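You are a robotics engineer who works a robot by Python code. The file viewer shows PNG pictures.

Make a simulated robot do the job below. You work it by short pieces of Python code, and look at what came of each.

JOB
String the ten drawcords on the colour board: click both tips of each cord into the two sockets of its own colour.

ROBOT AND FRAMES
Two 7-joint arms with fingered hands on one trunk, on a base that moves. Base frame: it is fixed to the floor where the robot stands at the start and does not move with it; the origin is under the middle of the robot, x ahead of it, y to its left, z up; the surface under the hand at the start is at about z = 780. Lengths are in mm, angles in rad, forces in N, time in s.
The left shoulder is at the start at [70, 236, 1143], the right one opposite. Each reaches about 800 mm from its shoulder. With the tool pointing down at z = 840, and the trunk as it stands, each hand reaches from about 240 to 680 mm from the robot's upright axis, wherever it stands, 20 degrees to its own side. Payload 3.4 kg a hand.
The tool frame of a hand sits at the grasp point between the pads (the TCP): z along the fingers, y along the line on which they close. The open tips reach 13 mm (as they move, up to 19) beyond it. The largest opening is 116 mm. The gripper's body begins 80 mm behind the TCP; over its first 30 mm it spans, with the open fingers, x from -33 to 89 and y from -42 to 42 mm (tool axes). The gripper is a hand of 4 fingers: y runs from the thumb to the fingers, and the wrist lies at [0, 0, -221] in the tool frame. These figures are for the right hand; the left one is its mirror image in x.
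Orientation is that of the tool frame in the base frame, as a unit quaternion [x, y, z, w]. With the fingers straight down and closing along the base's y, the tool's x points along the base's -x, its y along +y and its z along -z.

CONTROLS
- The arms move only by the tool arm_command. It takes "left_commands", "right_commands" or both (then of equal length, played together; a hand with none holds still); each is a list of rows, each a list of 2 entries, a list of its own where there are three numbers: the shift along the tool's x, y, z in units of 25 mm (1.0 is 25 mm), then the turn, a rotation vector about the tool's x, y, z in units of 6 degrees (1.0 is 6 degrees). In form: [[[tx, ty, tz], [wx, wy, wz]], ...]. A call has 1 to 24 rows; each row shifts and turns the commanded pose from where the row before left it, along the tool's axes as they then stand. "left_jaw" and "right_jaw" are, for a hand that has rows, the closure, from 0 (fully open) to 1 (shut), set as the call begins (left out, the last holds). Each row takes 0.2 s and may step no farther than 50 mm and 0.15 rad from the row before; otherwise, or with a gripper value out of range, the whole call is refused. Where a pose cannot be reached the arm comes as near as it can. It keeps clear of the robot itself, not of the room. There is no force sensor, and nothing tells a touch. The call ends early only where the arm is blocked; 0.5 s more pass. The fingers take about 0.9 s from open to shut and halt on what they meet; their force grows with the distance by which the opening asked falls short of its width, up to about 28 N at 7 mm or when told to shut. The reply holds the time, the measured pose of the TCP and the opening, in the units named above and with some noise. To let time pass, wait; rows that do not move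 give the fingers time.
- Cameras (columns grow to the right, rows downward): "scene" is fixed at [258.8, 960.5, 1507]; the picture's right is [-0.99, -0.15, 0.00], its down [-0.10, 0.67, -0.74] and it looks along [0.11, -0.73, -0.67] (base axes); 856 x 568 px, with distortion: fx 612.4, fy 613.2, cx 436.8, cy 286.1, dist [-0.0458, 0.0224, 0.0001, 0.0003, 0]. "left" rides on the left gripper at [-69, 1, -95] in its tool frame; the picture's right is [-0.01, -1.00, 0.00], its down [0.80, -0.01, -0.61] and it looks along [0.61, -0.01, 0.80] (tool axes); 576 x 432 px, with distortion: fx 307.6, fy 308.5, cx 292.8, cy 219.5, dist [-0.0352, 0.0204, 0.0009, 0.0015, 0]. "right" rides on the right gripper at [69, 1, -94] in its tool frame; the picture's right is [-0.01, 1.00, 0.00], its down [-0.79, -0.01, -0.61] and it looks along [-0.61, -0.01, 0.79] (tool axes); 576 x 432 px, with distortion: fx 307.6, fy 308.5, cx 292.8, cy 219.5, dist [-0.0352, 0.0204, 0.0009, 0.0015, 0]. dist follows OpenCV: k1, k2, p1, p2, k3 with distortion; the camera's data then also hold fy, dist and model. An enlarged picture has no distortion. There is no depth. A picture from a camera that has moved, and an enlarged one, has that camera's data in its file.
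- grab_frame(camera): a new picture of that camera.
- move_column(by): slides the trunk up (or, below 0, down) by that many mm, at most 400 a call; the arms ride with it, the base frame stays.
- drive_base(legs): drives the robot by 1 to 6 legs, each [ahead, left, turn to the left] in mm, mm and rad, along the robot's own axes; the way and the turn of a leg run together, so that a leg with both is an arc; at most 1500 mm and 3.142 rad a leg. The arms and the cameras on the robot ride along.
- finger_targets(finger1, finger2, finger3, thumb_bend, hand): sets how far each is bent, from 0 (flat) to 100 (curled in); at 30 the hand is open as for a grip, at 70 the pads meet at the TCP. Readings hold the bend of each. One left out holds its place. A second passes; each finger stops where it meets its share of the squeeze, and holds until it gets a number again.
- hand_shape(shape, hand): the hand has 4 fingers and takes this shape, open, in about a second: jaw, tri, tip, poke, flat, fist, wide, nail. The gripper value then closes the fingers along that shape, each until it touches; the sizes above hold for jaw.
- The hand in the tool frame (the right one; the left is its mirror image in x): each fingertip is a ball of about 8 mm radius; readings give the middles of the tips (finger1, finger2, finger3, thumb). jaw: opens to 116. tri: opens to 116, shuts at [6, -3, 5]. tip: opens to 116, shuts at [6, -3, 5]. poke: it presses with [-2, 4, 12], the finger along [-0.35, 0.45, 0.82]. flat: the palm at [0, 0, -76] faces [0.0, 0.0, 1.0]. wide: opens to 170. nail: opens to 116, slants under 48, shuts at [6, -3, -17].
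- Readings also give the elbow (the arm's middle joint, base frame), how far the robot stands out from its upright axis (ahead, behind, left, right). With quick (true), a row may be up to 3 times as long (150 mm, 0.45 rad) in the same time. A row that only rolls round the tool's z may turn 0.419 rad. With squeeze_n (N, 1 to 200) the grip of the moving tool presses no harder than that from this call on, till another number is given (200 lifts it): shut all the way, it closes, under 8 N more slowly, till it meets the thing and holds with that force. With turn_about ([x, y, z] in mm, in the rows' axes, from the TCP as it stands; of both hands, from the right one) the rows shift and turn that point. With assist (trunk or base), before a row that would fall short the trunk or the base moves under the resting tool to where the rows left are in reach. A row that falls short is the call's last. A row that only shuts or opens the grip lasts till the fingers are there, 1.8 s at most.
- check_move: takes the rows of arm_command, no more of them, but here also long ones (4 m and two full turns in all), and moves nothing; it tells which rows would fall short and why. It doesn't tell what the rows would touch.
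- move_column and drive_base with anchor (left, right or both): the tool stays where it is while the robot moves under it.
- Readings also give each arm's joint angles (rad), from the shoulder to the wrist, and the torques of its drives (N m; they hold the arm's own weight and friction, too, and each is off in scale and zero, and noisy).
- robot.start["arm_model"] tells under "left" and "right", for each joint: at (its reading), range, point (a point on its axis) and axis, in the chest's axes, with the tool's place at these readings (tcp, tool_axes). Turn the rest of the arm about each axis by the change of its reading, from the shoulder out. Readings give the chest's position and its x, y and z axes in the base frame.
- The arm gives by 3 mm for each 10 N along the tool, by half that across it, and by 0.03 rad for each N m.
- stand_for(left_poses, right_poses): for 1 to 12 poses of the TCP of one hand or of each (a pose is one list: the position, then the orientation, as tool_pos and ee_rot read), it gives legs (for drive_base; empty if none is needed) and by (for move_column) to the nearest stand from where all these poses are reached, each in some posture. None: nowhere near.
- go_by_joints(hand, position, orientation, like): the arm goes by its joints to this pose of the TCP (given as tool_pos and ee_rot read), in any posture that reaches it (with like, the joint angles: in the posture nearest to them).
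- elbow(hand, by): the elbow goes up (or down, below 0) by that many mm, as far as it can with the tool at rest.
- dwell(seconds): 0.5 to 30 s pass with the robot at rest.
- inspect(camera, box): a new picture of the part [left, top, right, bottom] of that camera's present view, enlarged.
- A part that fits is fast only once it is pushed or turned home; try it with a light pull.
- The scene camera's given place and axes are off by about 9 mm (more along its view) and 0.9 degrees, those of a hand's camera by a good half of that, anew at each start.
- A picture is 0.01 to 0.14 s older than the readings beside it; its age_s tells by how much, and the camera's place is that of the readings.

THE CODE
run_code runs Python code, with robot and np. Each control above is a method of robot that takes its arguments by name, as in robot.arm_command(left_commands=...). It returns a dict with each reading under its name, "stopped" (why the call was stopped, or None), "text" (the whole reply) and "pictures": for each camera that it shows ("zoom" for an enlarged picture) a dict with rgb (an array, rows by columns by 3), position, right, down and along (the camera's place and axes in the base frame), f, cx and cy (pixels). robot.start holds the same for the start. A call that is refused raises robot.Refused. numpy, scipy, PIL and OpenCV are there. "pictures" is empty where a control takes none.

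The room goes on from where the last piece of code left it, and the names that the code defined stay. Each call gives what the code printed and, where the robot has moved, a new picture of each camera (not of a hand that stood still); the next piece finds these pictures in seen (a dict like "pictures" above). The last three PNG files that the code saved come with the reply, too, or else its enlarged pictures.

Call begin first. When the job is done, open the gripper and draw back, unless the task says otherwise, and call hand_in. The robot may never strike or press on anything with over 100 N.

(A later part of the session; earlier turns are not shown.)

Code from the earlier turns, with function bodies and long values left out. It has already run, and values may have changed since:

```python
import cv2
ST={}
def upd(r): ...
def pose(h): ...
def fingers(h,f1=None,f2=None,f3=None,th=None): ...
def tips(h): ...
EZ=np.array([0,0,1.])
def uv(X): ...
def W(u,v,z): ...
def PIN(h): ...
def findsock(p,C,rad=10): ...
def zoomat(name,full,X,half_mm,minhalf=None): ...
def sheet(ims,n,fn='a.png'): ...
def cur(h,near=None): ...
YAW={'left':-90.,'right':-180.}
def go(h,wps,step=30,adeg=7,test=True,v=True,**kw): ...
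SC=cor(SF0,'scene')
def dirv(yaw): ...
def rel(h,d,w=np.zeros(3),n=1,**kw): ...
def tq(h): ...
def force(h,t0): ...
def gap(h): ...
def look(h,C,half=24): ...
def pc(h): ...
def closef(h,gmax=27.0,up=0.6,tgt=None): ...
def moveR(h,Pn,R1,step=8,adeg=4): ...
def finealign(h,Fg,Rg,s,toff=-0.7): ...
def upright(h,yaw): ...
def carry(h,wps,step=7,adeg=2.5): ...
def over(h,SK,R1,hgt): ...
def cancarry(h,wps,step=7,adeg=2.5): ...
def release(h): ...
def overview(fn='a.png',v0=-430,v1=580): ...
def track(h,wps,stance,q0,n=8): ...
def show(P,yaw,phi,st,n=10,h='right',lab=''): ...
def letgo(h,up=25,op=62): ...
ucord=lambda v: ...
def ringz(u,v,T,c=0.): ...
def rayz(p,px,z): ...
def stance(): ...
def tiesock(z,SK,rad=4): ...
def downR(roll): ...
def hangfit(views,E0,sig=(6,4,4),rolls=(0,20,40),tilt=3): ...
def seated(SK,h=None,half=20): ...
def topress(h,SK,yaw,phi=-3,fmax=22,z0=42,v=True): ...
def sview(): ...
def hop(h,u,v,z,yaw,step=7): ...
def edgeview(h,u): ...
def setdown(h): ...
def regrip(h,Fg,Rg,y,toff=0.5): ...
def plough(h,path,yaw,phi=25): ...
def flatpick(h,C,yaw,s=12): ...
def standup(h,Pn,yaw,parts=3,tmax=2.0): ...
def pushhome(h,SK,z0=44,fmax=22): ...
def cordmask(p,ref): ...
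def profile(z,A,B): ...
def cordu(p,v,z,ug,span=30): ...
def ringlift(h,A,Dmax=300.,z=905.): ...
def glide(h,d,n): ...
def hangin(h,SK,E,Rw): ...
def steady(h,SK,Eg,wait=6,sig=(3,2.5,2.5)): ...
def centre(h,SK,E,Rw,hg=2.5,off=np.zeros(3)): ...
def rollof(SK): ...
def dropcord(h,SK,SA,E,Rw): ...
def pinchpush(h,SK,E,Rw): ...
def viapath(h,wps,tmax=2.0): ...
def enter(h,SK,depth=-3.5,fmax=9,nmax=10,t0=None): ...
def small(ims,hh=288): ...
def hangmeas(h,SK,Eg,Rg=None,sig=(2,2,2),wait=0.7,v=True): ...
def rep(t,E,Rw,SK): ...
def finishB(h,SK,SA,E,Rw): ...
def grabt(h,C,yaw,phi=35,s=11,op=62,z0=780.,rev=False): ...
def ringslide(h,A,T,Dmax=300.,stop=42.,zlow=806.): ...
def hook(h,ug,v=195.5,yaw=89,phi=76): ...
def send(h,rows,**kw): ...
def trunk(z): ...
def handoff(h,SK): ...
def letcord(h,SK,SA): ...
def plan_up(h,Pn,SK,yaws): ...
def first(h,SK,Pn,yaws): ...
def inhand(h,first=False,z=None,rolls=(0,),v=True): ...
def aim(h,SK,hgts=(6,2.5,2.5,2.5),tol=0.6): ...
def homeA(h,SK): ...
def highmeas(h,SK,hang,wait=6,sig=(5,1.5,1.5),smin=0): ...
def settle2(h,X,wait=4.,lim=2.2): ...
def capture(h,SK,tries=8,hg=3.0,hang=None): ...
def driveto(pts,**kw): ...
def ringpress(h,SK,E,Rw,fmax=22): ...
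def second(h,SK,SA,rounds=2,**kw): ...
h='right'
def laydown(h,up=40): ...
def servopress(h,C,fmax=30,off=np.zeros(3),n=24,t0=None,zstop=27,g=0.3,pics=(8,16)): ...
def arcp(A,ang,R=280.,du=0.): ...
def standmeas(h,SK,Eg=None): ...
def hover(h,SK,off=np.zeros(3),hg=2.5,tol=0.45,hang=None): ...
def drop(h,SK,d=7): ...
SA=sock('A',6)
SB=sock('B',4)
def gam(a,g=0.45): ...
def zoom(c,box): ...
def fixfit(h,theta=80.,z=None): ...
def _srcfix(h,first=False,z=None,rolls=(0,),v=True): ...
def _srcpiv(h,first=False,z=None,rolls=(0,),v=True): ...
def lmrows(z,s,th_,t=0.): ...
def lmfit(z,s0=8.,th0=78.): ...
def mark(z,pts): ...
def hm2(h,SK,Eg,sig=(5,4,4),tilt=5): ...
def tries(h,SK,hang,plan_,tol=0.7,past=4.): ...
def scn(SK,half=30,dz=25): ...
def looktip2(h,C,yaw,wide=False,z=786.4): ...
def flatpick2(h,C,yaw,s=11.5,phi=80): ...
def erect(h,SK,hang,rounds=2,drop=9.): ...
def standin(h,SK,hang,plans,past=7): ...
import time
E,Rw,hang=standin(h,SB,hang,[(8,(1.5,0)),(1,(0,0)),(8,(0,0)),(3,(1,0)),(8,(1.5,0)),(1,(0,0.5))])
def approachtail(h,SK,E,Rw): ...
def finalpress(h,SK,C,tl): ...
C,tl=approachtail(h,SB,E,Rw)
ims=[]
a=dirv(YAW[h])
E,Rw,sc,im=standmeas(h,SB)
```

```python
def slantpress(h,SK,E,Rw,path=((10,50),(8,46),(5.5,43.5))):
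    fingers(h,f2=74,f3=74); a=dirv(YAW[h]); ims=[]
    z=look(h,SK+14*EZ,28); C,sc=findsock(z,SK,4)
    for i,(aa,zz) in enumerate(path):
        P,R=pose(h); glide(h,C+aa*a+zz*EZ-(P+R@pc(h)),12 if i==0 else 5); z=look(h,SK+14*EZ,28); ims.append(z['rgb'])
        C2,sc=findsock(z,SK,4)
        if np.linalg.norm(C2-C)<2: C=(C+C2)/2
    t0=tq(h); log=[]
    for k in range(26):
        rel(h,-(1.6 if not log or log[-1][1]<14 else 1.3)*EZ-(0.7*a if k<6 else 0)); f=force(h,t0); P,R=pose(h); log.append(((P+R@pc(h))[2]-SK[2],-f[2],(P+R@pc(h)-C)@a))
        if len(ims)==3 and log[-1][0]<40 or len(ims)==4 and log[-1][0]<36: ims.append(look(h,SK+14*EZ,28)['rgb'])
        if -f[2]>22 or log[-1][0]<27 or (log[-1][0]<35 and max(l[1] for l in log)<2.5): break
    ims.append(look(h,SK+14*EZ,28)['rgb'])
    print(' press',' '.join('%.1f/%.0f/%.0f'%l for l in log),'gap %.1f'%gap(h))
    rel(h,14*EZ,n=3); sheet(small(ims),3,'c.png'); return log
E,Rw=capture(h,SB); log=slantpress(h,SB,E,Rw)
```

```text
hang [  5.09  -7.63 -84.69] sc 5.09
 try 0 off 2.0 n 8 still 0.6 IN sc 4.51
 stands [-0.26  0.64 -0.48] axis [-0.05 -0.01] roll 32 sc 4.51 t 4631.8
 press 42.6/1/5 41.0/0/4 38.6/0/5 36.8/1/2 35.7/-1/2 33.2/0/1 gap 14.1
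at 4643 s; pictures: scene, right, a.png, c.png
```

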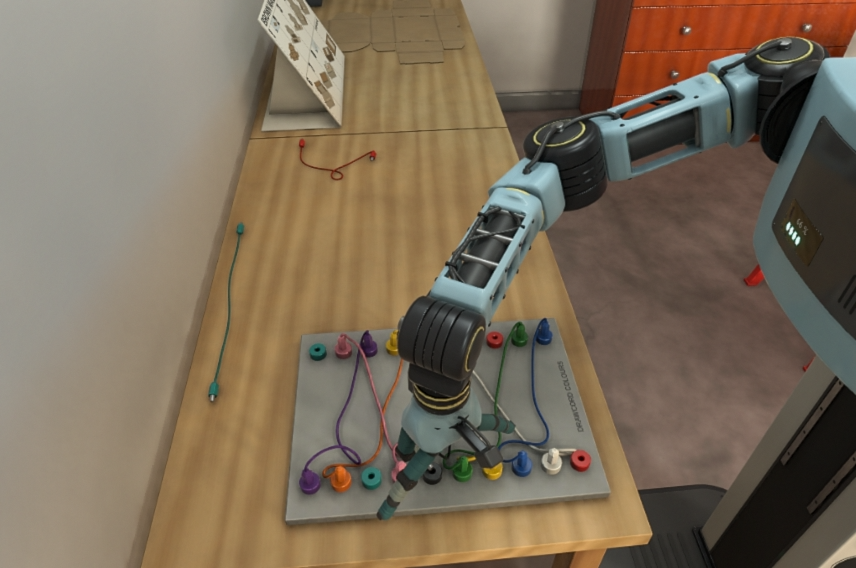

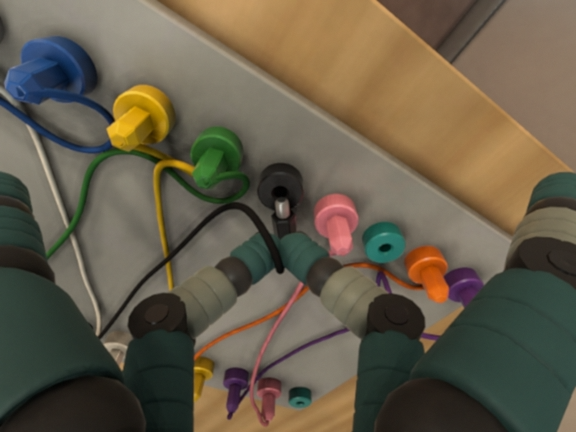

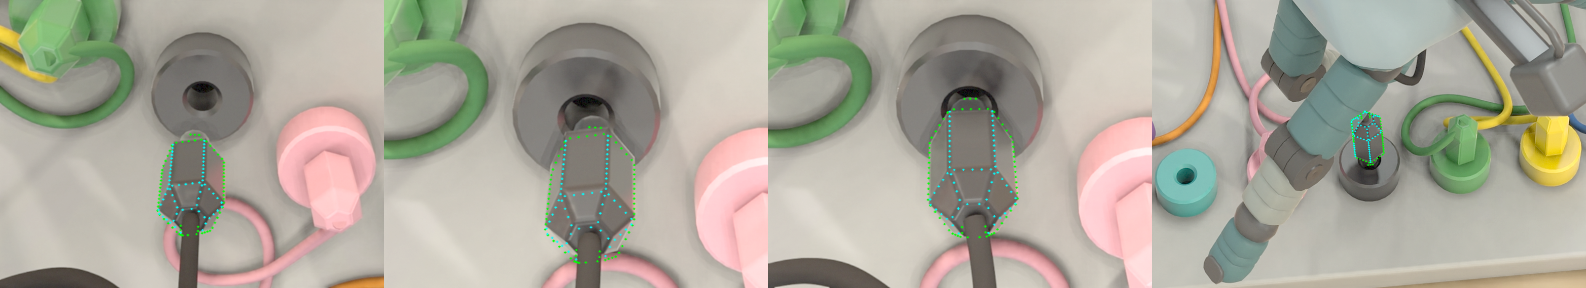

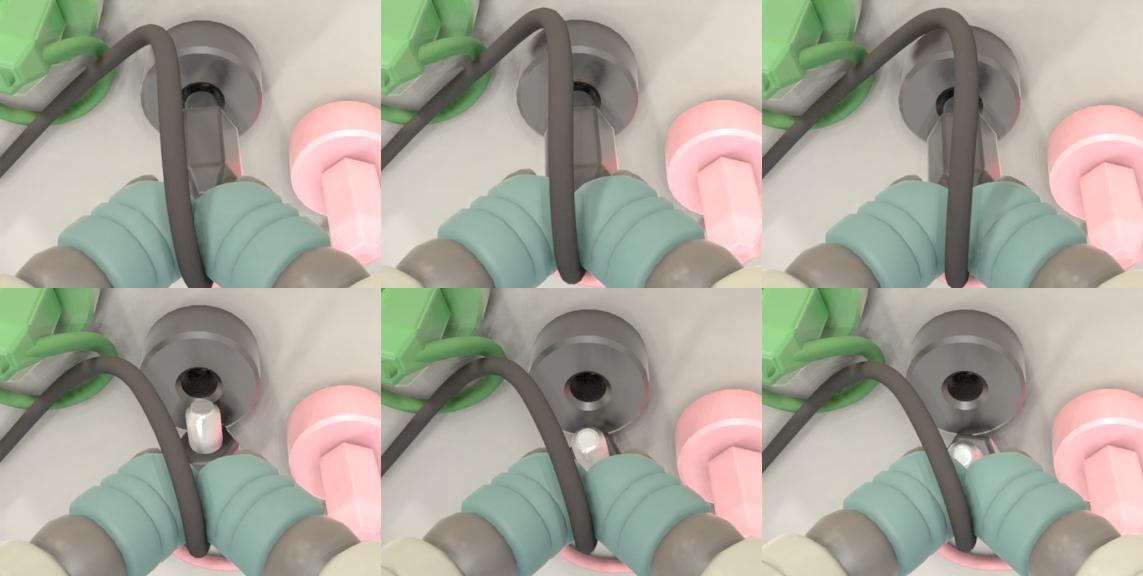

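```python
def frontpress(h,SK,E,Rw,aa=7.,fmax=6):
    fingers(h,f2=74,f3=74); a=dirv(YAW[h]); ims=[]
    z=look(h,SK+14*EZ,28); C,sc=findsock(z,SK,4)
    for i,(a_,zz) in enumerate(((10,50),(aa,44))):
        P,R=pose(h); glide(h,C+a_*a+zz*EZ-(P+R@pc(h)),12 if i==0 else 6); z=look(h,SK+14*EZ,28)
        C2,sc=findsock(z,SK,4)
        if np.linalg.norm(C2-C)<2: C=(C+C2)/2
    ims.append(z['rgb']); t0=tq(h); log=[]
    for k in range(9):
        upd(robot.move_column(by=-1.5)); f=force(h,t0); P,R=pose(h); log.append(((P+R@pc(h))[2]-SK[2],-f[2],(P+R@pc(h)-C)@a))
        ims.append(look(h,SK+14*EZ,28)['rgb'])
        if -f[2]>fmax or log[-1][0]<31 or (log[-1][0]<34.5 and max(l[1] for l in log)<2.5): break
    print(' press',' '.join('%.1f/%.0f/%.0f'%l for l in log),'gap %.1f'%gap(h))
    sheet(small(ims[-8:]),4,'c.png'); return log,C
glide(h,SB+8*dirv(122)+116*EZ-cur(h)[0],16); upd(robot.dwell(seconds=2))
E,Rw=capture(h,SB,hang=W(5,-7.6,-87)-W(0,0,0)); log,C=frontpress(h,SB,E,Rw)
```

```text
hang [  5.25  -7.14 -78.19] sc 4.99
 try 0 off 2.0 n 8 still 0.6 IN sc 4.40
 stands [ 0.3   0.18 -0.51] axis [ 0.03 -0.  ] roll 52 sc 4.40 t 4675.9
 press 41.2/0/4 39.5/-2/6 39.0/0/5 38.2/-2/6 36.7/0/4 33.6/-1/5 gap 14.1
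at 4685 s; pictures: scene, right, left, a.png, c.png
```

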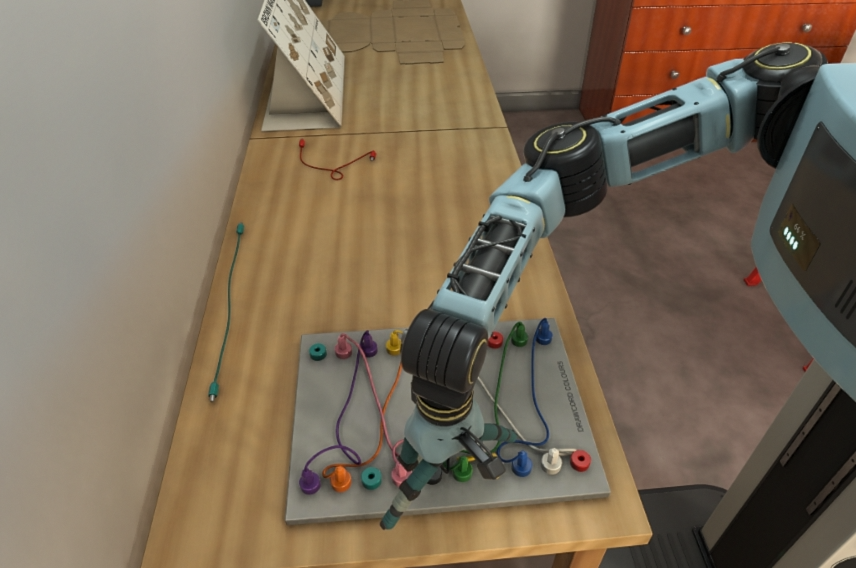

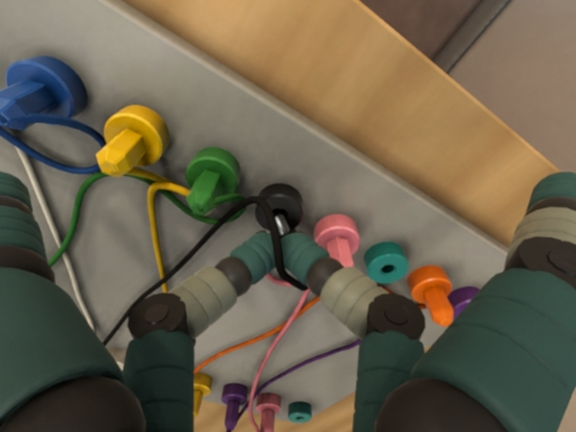

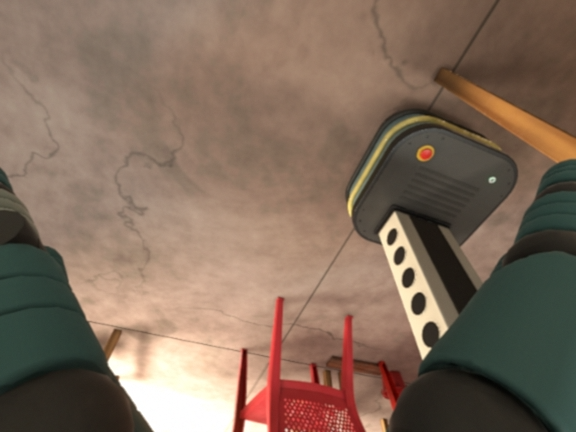

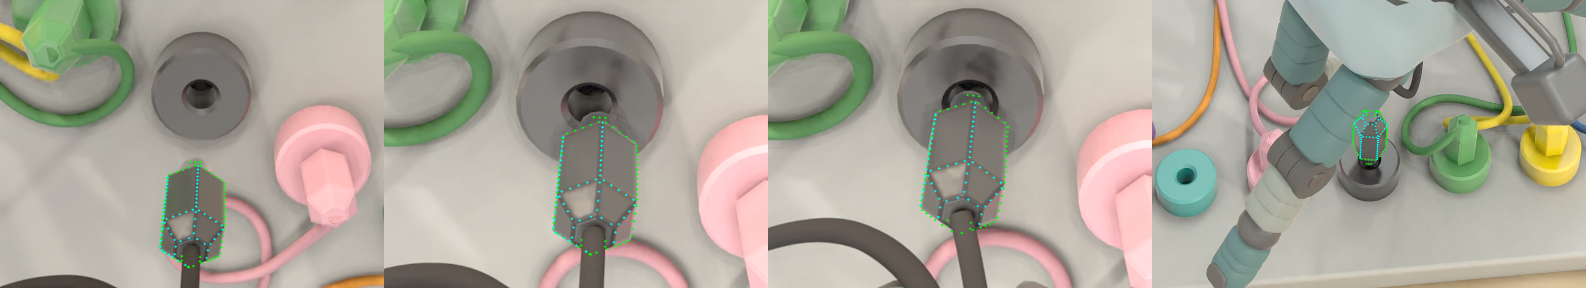

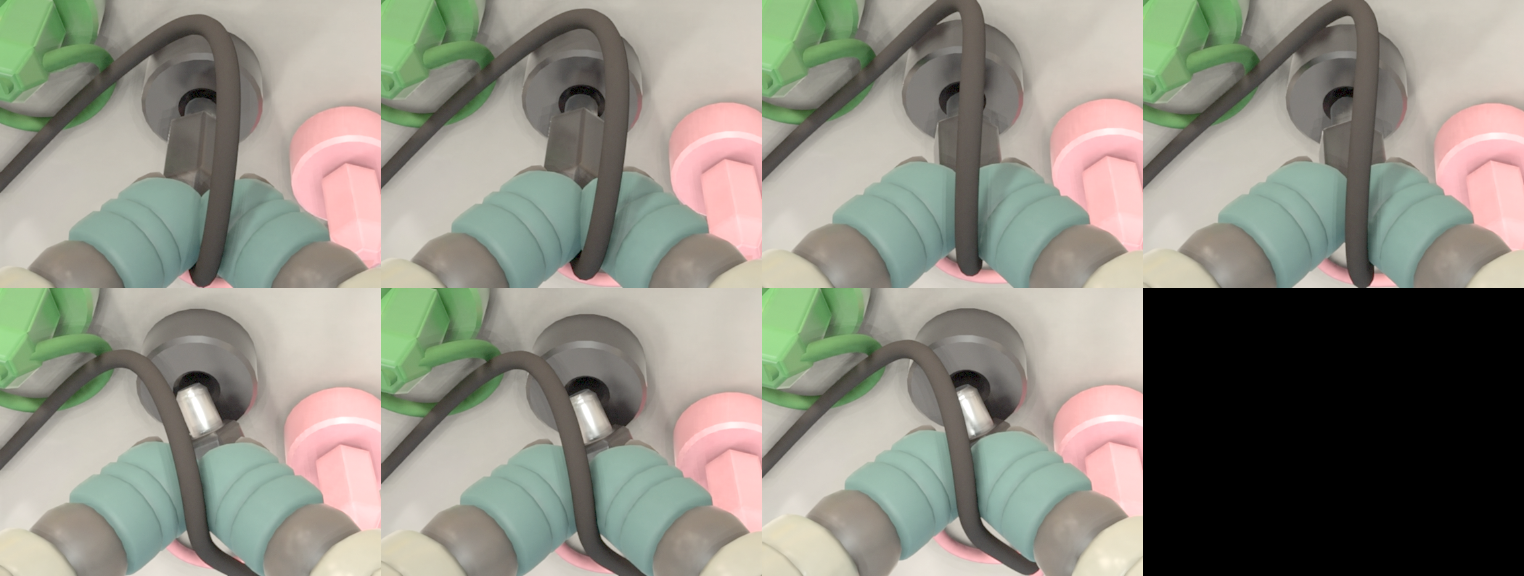

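```python
def steppress(h,SK,path):
    fingers(h,f2=74,f3=74); a=dirv(YAW[h]); ims=[]
    z=look(h,SK+14*EZ,28); C,sc=findsock(z,SK,4)
    for i,(aa,zz) in enumerate(path):
        P,R=pose(h); glide(h,C+aa*a+zz*EZ-(P+R@pc(h)),12 if i==0 else 5); z=look(h,SK+14*EZ,28); ims.append(z['rgb'])
        C2,sc=findsock(z,SK,4)
        if np.linalg.norm(C2-C)<2: C=(C+C2)/2
    t0=tq(h); log=[]; n0=len(ims)
    for k in range(26):
        rel(h,-(1.6 if not log or log[-1][1]<14 else 1.3)*EZ); f=force(h,t0); P,R=pose(h); log.append(((P+R@pc(h))[2]-SK[2],-f[2],(P+R@pc(h)-C)@a))
        if len(ims)==n0 and log[-1][0]<40 or len(ims)==n0+1 and log[-1][0]<36: ims.append(look(h,SK+14*EZ,28)['rgb'])
        if -f[2]>22 or log[-1][0]<27 or (log[-1][0]<34 and max(l[1] for l in log)<2.5): break
    ims.append(look(h,SK+14*EZ,28)['rgb'])
    print(' press',' '.join('%.1f/%.0f/%.0f'%l for l in log),'gap %.1f'%gap(h))
    rel(h,14*EZ,n=3); sheet(small(ims[-8:]),4,'c.png'); return log
glide(h,SB+8*dirv(122)+116*EZ-cur(h)[0],16); upd(robot.dwell(seconds=2))
E,Rw=capture(h,SB,hang=W(5,-7.6,-81)-W(0,0,0)); log=steppress(h,SB,((10,50),(7.5,46),(5,45),(2.5,44.5),(0,44)))
```

```text
hang [  5.1   -6.78 -78.32] sc 5.04
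 try 0 off 2.0 n 8 still 1.9 IN sc 4.12
 stands [ 0.28  0.63 -0.27] axis [-0.07 -0.01] roll 60 sc 4.12 t 4719.5
 press 40.5/0/0 39.2/1/1 37.9/0/-1 36.4/0/-0 35.1/0/0 32.9/0/-1 gap 14.1
at 4733 s; pictures: scene, right, a.png, c.png
```

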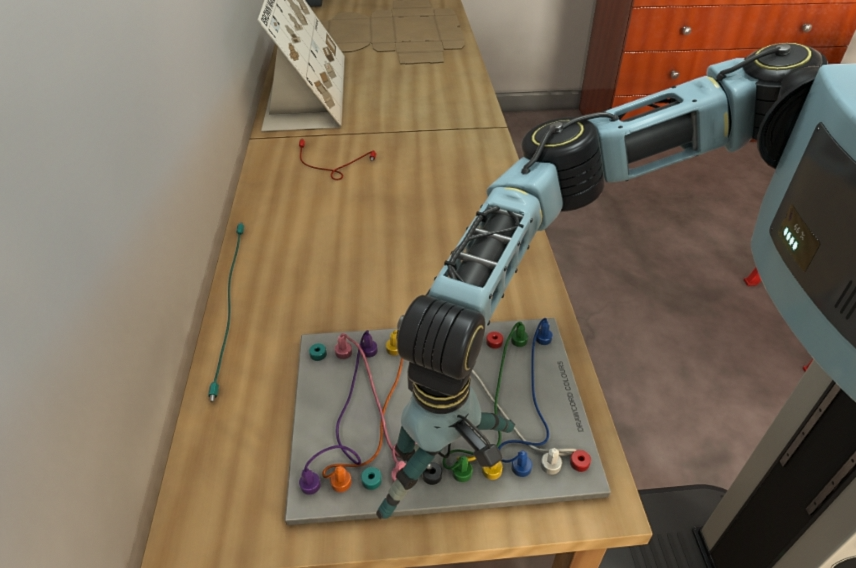

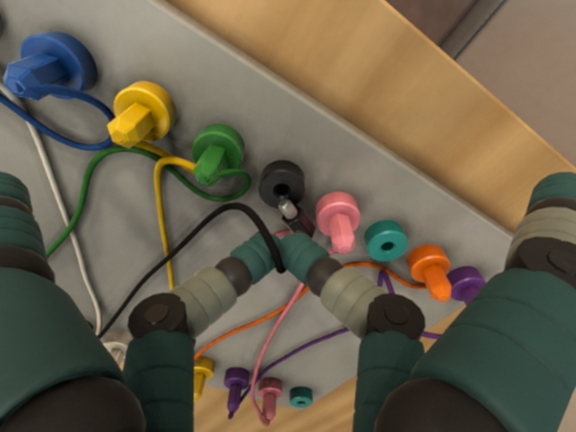

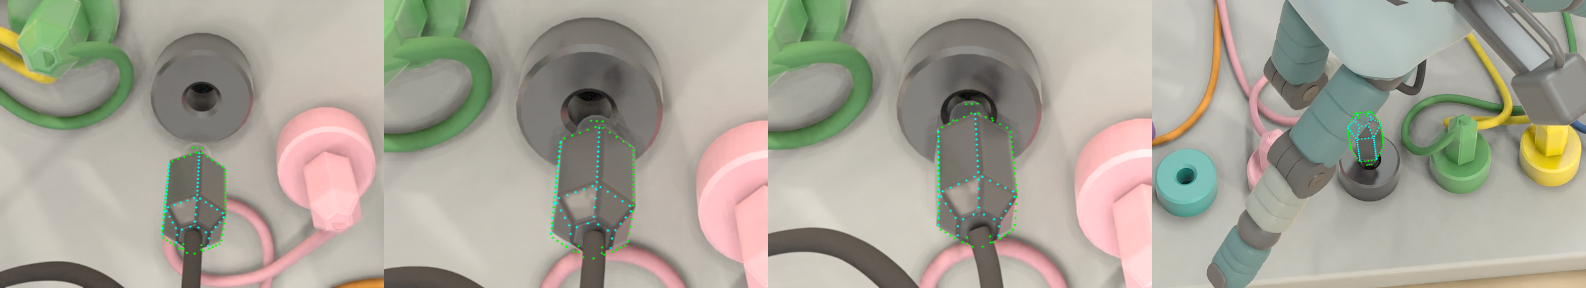

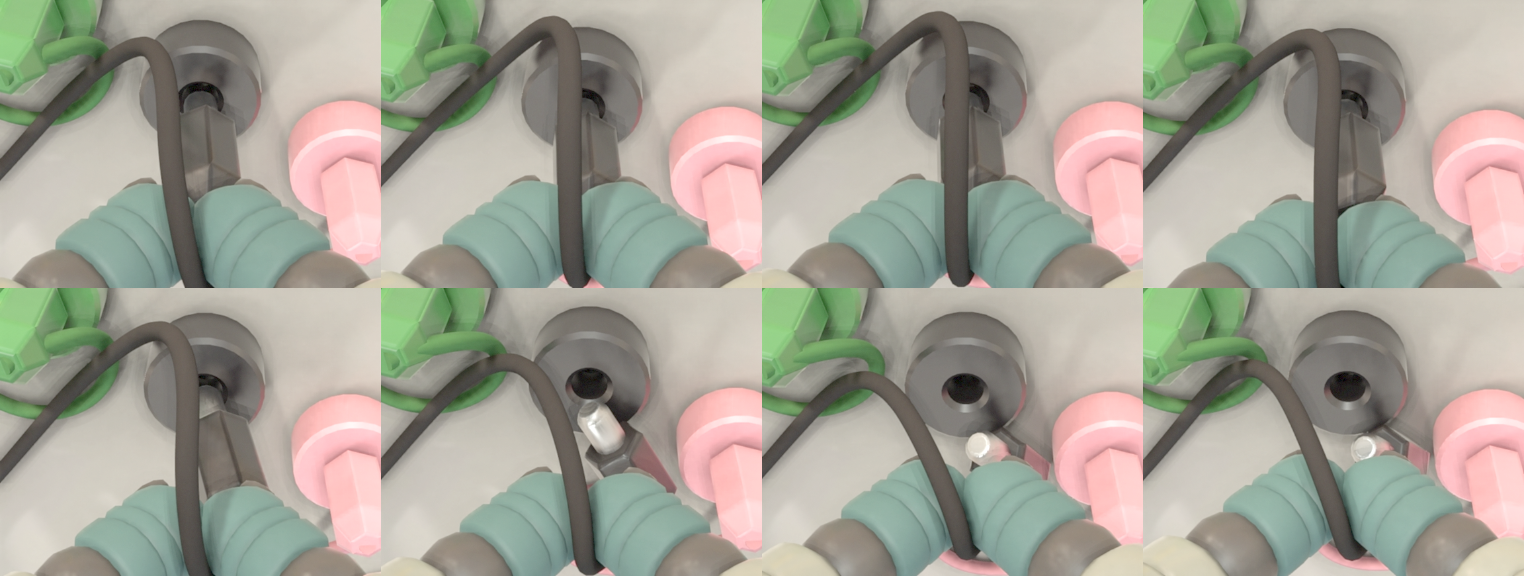

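```python
glide(h,SB+8*dirv(122)+116*EZ-cur(h)[0],16); upd(robot.dwell(seconds=2))
E,Rw=capture(h,SB,hang=W(5,-7.6,-81)-W(0,0,0))
a=dirv(YAW[h]); ims=[]
z=look(h,SB+14*EZ,28); C,sc=findsock(z,SB,4)
for i,(aa,zz) in enumerate(((10,50),(8,45))):
    P,R=pose(h); glide(h,C+aa*a+zz*EZ-(P+R@pc(h)),12 if i==0 else 5); z=look(h,SB+14*EZ,28)
    C2,sc=findsock(z,SB,4)
    if np.linalg.norm(C2-C)<2: C=(C+C2)/2
ims.append(look(h,SB+28*EZ,28)['rgb']); print(gap(h),ST['right_bend'])
for tg in (70.3,69.8):
    fingers(h,f2=tg,f3=tg); print(tg,gap(h),ST['right_bend']); ims.append(look(h,SB+28*EZ,28)['rgb'])
    if gap(h)>17: break
sheet(ims,3,'c.png')
```

```text
hang [  5.01  -6.98 -81.79] sc 5.08
 try 0 off 2.0 n 8 still 1.5 IN sc 4.60
 stands [-0.49  0.9   0.02] axis [-0.01  0.02] roll 26 sc 4.60 t 4765.9
14.1 [0.0, 71.0, 71.0, 2.0]
70.3 15.1 [0.0, 70.0, 70.0, 2.0]
69.8 19.0 [0.0, 69.0, 69.0, 2.0]
at 4772 s; pictures: scene, right, a.png, c.png
```

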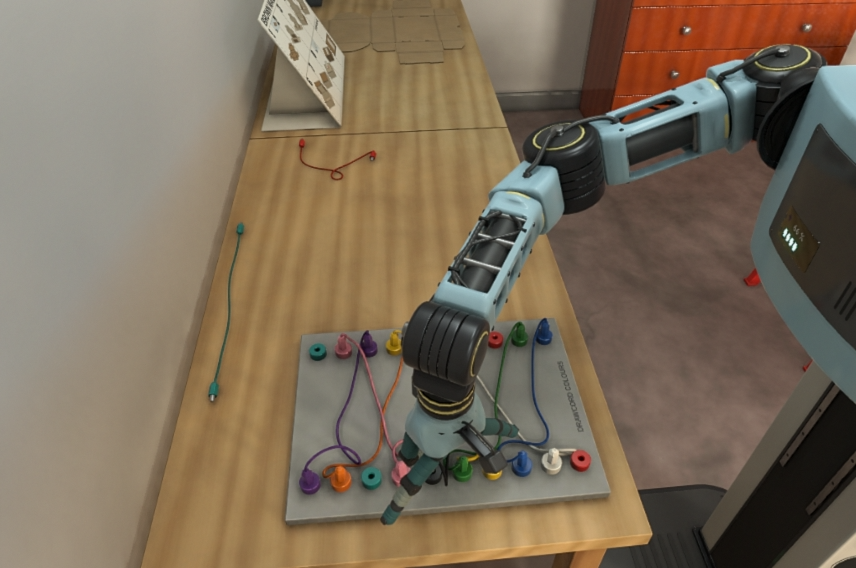

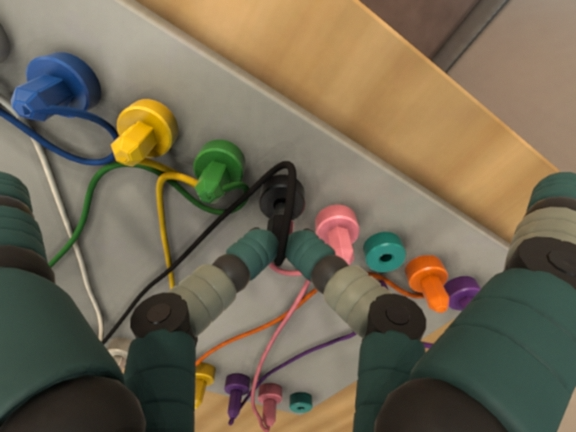

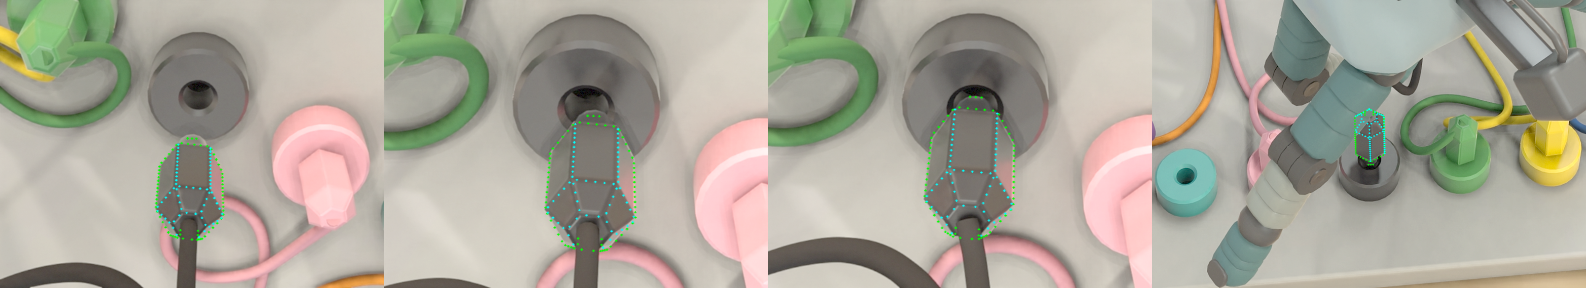

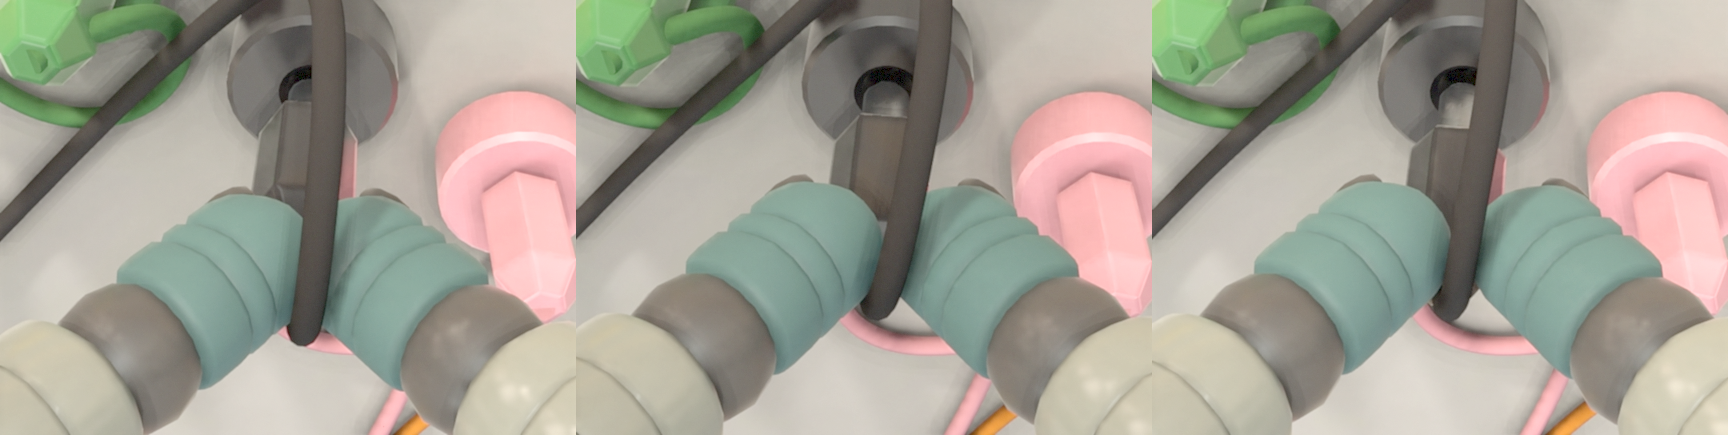

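```python
import inspect as _i
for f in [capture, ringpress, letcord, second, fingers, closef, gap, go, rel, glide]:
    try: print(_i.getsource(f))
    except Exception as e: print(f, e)
print(cur('right') if 'cur' in globals() else None)
```

```text
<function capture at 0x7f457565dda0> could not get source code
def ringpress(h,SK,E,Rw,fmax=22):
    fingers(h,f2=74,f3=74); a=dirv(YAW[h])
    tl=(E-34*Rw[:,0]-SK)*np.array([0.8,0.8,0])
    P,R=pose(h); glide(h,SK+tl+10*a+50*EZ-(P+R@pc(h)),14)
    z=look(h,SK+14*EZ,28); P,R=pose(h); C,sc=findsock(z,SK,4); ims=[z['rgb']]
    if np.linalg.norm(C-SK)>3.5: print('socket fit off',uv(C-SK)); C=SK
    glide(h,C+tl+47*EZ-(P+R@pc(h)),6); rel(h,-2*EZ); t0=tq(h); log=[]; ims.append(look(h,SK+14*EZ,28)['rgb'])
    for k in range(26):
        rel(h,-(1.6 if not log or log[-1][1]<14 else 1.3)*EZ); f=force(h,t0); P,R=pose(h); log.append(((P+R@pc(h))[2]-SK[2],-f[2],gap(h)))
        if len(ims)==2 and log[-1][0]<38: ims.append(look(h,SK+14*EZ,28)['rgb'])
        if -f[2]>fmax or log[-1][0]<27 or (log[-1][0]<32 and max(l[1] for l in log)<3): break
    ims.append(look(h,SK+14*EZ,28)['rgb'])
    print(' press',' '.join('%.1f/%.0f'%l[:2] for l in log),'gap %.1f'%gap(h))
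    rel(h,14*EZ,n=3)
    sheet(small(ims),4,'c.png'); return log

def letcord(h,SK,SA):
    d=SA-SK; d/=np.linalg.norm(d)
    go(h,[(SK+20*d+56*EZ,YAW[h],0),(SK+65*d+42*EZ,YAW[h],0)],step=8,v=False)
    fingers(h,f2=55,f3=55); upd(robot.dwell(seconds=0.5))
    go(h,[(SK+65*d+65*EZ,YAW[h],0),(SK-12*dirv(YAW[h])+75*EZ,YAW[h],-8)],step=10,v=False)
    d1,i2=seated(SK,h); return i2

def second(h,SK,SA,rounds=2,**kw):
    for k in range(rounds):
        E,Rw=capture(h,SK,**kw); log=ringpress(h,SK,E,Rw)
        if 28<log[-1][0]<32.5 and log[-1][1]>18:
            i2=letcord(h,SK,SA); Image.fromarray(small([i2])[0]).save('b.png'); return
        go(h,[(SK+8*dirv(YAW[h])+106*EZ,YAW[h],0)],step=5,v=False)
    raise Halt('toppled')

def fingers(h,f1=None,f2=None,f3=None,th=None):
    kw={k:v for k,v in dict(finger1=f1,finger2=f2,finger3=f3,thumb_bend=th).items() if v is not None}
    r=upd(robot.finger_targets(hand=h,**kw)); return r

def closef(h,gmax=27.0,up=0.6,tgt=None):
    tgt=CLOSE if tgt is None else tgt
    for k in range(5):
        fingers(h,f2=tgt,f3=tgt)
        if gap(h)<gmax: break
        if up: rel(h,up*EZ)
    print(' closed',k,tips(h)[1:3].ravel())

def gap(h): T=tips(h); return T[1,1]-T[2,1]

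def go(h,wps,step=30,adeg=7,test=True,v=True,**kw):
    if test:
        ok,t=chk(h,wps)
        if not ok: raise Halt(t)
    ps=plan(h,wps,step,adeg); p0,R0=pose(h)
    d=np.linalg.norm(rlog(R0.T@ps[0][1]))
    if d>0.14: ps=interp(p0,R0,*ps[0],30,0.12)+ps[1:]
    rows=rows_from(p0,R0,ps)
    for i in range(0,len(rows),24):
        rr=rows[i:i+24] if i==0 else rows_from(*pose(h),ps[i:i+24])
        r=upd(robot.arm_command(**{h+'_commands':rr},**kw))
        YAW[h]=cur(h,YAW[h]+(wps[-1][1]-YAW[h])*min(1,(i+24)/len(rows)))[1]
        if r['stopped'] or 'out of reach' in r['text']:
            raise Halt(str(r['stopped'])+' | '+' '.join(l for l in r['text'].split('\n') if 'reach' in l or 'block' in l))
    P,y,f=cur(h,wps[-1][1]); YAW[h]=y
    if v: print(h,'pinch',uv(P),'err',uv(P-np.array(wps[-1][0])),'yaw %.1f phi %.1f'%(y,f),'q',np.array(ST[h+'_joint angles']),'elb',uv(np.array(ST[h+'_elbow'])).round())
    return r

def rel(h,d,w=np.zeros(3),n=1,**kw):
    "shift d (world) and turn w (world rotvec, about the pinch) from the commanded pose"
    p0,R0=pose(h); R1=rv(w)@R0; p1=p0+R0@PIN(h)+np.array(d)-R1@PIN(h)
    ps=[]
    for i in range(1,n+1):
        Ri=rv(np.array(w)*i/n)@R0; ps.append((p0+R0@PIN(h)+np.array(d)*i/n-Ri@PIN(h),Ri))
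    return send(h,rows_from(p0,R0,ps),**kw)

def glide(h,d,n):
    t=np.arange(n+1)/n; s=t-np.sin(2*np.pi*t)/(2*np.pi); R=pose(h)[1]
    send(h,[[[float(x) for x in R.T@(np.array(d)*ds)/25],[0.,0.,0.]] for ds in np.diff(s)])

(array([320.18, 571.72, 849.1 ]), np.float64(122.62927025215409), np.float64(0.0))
at 4772 s; pictures: none, as the robot has not moved
```

```python
h='right'
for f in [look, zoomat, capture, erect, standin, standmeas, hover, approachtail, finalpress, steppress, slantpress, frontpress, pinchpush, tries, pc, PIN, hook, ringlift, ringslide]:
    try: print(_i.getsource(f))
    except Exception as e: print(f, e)
z=look(h,SB+20*EZ,45); z2=zoomat('scene',SC,SB+30*EZ,60)
sheet([z['rgb'],z2['rgb']],2,'a.png')
print(tips(h))
```

```text
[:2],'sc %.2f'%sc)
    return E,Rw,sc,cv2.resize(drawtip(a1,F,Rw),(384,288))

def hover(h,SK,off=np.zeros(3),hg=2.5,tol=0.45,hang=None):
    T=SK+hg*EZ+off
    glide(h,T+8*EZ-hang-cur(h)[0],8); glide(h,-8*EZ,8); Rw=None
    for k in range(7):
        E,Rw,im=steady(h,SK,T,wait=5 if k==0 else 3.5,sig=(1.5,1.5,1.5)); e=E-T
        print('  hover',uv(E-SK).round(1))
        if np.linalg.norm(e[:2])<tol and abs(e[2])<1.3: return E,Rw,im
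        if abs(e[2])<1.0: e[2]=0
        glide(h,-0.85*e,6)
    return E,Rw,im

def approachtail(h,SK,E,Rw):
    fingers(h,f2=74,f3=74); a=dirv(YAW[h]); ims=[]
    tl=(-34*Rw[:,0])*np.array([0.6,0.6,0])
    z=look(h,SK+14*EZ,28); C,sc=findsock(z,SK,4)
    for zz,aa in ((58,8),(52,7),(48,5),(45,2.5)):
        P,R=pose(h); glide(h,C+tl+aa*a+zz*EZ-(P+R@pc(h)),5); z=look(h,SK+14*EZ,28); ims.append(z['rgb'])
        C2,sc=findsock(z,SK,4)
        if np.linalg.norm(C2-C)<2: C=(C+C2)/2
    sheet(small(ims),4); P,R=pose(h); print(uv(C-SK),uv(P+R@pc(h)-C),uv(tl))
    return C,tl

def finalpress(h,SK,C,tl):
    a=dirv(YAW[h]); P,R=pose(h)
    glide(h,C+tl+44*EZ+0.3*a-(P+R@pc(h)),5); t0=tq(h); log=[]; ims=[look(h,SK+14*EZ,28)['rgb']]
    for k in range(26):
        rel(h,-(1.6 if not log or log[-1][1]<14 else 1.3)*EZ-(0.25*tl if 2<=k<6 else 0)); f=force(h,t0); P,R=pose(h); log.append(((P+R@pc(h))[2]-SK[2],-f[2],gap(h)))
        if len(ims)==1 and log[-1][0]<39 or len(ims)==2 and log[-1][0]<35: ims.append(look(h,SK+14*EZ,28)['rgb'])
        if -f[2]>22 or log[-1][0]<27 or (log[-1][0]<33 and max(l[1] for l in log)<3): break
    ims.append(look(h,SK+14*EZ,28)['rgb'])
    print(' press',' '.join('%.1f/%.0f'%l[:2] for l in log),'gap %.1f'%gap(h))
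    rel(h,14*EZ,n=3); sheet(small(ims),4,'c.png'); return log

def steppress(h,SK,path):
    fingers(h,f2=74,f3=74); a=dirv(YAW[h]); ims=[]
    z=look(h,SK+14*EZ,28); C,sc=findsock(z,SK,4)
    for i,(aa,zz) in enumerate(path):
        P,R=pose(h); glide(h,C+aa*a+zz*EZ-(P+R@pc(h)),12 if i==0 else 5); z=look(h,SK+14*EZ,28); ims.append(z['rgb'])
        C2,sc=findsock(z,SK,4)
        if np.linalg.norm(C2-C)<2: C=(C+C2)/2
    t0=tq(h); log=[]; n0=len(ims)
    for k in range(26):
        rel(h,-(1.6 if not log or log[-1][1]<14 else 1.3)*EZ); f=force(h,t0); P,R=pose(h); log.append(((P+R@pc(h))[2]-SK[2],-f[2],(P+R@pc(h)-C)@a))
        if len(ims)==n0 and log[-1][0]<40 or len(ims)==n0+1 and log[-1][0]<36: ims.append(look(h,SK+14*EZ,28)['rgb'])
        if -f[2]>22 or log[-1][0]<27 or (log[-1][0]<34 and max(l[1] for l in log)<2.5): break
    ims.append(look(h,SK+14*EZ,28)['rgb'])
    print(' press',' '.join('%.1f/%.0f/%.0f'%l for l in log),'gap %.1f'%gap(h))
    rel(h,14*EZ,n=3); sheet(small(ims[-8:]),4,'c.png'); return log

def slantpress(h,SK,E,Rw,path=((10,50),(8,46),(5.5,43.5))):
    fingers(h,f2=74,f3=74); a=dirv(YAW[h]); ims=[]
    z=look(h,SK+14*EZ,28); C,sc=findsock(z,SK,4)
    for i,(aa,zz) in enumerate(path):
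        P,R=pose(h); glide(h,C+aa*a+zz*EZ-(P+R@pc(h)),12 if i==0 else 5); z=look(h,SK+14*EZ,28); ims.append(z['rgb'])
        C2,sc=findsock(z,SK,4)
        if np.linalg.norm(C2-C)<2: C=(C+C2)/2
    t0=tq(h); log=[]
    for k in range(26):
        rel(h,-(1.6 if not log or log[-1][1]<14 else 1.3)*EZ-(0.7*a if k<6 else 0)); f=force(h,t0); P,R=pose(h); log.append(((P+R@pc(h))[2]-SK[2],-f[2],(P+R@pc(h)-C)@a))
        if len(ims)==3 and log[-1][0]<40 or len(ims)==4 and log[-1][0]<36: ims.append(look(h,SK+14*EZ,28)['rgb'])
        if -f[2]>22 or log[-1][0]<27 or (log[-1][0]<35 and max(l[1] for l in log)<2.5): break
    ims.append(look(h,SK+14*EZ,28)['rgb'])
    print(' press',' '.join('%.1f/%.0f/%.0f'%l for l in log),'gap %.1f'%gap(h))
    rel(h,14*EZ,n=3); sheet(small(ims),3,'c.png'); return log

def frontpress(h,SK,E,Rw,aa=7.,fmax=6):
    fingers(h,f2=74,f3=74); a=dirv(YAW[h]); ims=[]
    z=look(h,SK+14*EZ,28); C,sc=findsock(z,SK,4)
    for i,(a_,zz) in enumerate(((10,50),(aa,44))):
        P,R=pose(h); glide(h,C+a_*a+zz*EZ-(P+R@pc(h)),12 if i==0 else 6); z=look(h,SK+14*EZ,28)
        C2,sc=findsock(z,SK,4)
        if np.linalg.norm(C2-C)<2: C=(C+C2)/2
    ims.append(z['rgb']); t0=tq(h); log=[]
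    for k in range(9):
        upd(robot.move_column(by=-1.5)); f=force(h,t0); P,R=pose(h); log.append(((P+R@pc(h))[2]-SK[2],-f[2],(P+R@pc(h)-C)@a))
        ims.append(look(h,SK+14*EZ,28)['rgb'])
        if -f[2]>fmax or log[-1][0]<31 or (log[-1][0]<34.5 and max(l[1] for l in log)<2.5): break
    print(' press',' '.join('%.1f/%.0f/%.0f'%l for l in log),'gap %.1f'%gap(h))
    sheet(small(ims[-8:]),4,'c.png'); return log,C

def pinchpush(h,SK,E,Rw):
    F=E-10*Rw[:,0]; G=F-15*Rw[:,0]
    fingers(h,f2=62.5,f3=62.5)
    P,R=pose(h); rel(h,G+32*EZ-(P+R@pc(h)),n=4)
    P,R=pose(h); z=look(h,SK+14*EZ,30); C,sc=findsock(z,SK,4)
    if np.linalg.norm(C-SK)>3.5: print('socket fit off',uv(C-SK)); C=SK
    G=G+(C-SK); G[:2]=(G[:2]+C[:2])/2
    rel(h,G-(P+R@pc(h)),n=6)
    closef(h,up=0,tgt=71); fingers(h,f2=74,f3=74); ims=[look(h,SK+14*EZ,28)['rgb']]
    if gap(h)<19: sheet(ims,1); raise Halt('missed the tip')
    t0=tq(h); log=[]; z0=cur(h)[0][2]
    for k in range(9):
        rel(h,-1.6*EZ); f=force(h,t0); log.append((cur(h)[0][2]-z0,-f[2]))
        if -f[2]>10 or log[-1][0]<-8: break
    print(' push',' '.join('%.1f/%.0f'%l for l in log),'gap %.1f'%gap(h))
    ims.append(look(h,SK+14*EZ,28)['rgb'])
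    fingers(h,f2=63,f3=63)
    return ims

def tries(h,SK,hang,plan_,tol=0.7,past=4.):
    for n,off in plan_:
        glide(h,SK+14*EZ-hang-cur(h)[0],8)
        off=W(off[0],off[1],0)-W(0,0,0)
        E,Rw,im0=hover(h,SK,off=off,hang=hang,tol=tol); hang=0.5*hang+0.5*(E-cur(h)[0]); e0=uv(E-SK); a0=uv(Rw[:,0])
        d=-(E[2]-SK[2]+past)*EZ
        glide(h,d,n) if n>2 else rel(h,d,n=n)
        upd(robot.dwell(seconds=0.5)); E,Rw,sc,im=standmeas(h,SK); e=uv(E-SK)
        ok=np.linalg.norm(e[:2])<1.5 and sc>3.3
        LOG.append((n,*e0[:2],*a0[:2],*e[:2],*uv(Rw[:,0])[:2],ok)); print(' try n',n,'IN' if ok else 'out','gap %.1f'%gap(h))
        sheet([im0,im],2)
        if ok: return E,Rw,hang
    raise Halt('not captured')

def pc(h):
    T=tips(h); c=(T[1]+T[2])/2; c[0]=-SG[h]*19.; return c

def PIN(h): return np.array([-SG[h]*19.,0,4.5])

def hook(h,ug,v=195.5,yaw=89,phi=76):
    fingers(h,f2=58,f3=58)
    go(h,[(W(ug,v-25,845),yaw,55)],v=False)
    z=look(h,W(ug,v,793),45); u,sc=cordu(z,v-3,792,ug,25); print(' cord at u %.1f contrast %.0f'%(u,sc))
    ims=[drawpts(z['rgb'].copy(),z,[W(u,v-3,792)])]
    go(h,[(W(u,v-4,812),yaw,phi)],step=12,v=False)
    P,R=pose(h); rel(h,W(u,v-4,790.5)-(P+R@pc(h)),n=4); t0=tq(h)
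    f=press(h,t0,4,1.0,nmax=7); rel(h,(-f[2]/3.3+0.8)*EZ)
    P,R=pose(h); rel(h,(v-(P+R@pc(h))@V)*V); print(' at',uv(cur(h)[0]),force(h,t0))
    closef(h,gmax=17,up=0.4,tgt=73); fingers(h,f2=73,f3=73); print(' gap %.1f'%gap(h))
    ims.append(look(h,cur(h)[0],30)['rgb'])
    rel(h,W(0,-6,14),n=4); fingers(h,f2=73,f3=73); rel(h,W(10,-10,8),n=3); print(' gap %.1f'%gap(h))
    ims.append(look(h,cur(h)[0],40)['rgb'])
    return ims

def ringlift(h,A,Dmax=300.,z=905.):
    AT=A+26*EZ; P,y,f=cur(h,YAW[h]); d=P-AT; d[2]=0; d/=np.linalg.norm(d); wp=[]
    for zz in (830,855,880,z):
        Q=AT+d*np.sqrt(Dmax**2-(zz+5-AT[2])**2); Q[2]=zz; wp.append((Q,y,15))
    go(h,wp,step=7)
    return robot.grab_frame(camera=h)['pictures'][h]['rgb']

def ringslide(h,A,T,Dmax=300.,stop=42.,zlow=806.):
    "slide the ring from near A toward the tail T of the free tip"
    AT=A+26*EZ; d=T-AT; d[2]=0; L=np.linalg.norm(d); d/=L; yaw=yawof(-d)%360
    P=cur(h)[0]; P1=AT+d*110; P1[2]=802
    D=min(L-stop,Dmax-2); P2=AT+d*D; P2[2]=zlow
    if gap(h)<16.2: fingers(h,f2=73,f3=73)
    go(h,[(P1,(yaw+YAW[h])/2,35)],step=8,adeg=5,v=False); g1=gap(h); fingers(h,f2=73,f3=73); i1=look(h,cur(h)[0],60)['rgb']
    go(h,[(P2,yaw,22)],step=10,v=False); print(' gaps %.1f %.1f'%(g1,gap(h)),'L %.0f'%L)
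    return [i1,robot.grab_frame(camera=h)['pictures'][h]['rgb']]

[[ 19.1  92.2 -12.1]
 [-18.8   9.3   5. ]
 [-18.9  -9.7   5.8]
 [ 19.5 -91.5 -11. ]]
at 4772 s; pictures: a.png
```

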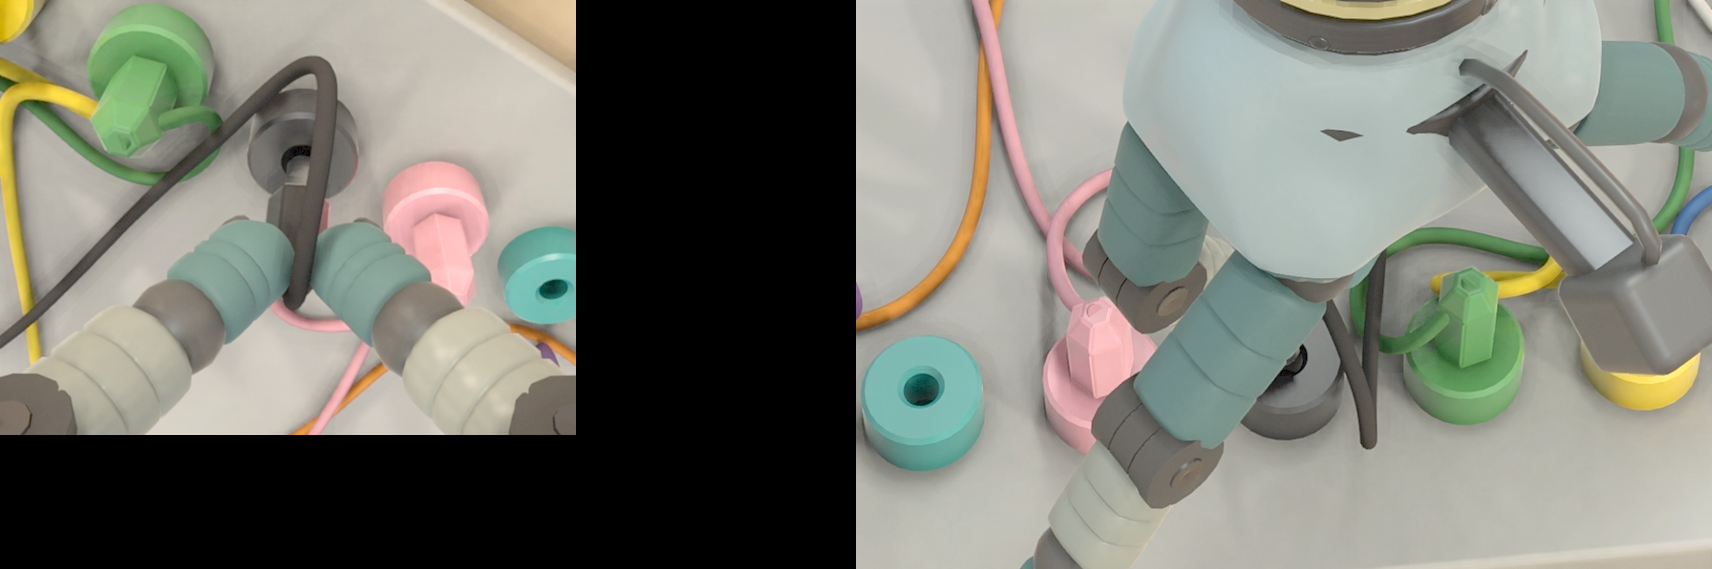

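```python
r=robot.grab_frame(camera='right')['pictures']['right']['rgb']
z2=zoomat('scene',SC,W(430,390,820),170)
sheet([cv2.resize(r,(768,576)),z2['rgb']],2,'a.png')
print([n for n in ['capture','erect','standin','steady','standmeas','lmfit','looktip','hm2','first','aim','enter','homeA','topress','servopress','pushhome','flatpick','flatpick2','inhand','laydown','hop'] if n in globals()])
print(ST['right_joint angles']); print(robot.start['arm_model']['right'])
```

```text
['capture', 'erect', 'standin', 'steady', 'standmeas', 'lmfit', 'looktip', 'hm2', 'first', 'aim', 'enter', 'homeA', 'topress', 'servopress', 'pushhome', 'flatpick', 'flatpick2', 'inhand', 'laydown', 'hop']
[1.283, 0.012, -1.482, 1.079, 1.278, -1.506, 0.492]
{'at': [1.6331, 0.36757, -1.17024, 1.17251, -1.68913, 1.97973, 2.3637], 'range': [[-1.15192, 2.96706], [-0.40143, 2.56563], [-2.56563, 2.56563], [0.03491, 2.51327], [-2.86234, 2.86234], [-2.00713, 2.00713], [-3.00197, 3.00197]], 'point': [[66.1, -169.7, 0.2], [66.1, -236.6, 0.2], [142.5, -266.1, 5.2], [329.5, -310.2, 28.7], [413.0, -265.9, 64.9], [545.5, -131.2, 148.0], [545.9, -131.2, 93.0]], 'axis': [[0.0, -1.0, -0.0004], [0.0657, 0.0004, -0.9978], [0.9312, -0.3593, 0.0612], [-0.2003, -0.3643, 0.9095], [0.6418, 0.6525, 0.4028], [-0.7114, 0.7028, -0.005], [0.0076, 0.0006, -1.0]], 'slides': [False, False, False, False, False, False, False], 'tcp': [547.2, -131.1, -73.4], 'tool_axes': [[-1.0, 0.0015, -0.0076], [0.0015, 1.0, 0.0006], [0.0076, 0.0006, -1.0]]}
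at 4772 s; pictures: a.png
```

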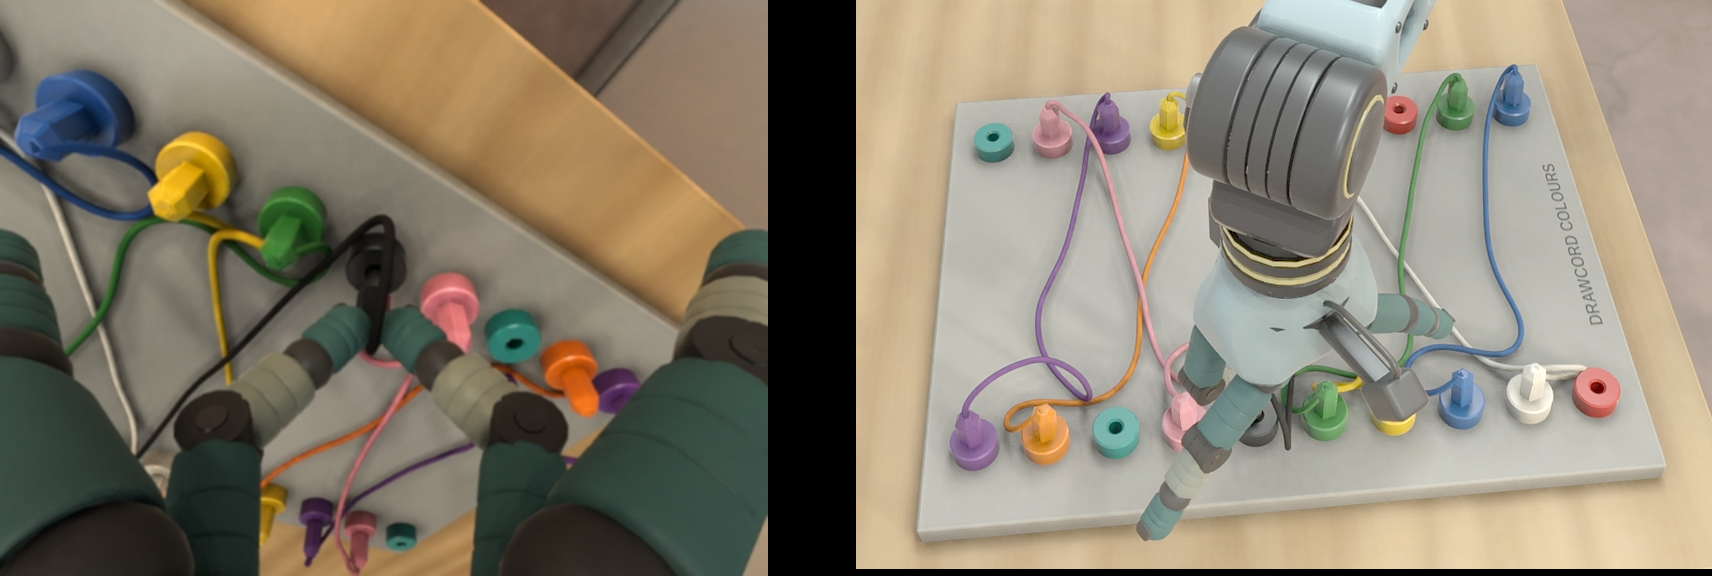

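```python
ims=[]
glide(h,8*EZ,6); ims.append(look(h,SB+25*EZ,40)['rgb'])
for t in (70.4,71.5,74):
    fingers(h,f2=t,f3=t); print(t,'gap %.1f'%gap(h))
ims.append(look(h,SB+25*EZ,40)['rgb'])
sheet(ims,2,'a.png')
```

```text
70.4 gap 19.0
71.5 gap 16.0
74 gap 13.1
at 4776 s; pictures: scene, right, a.png
```

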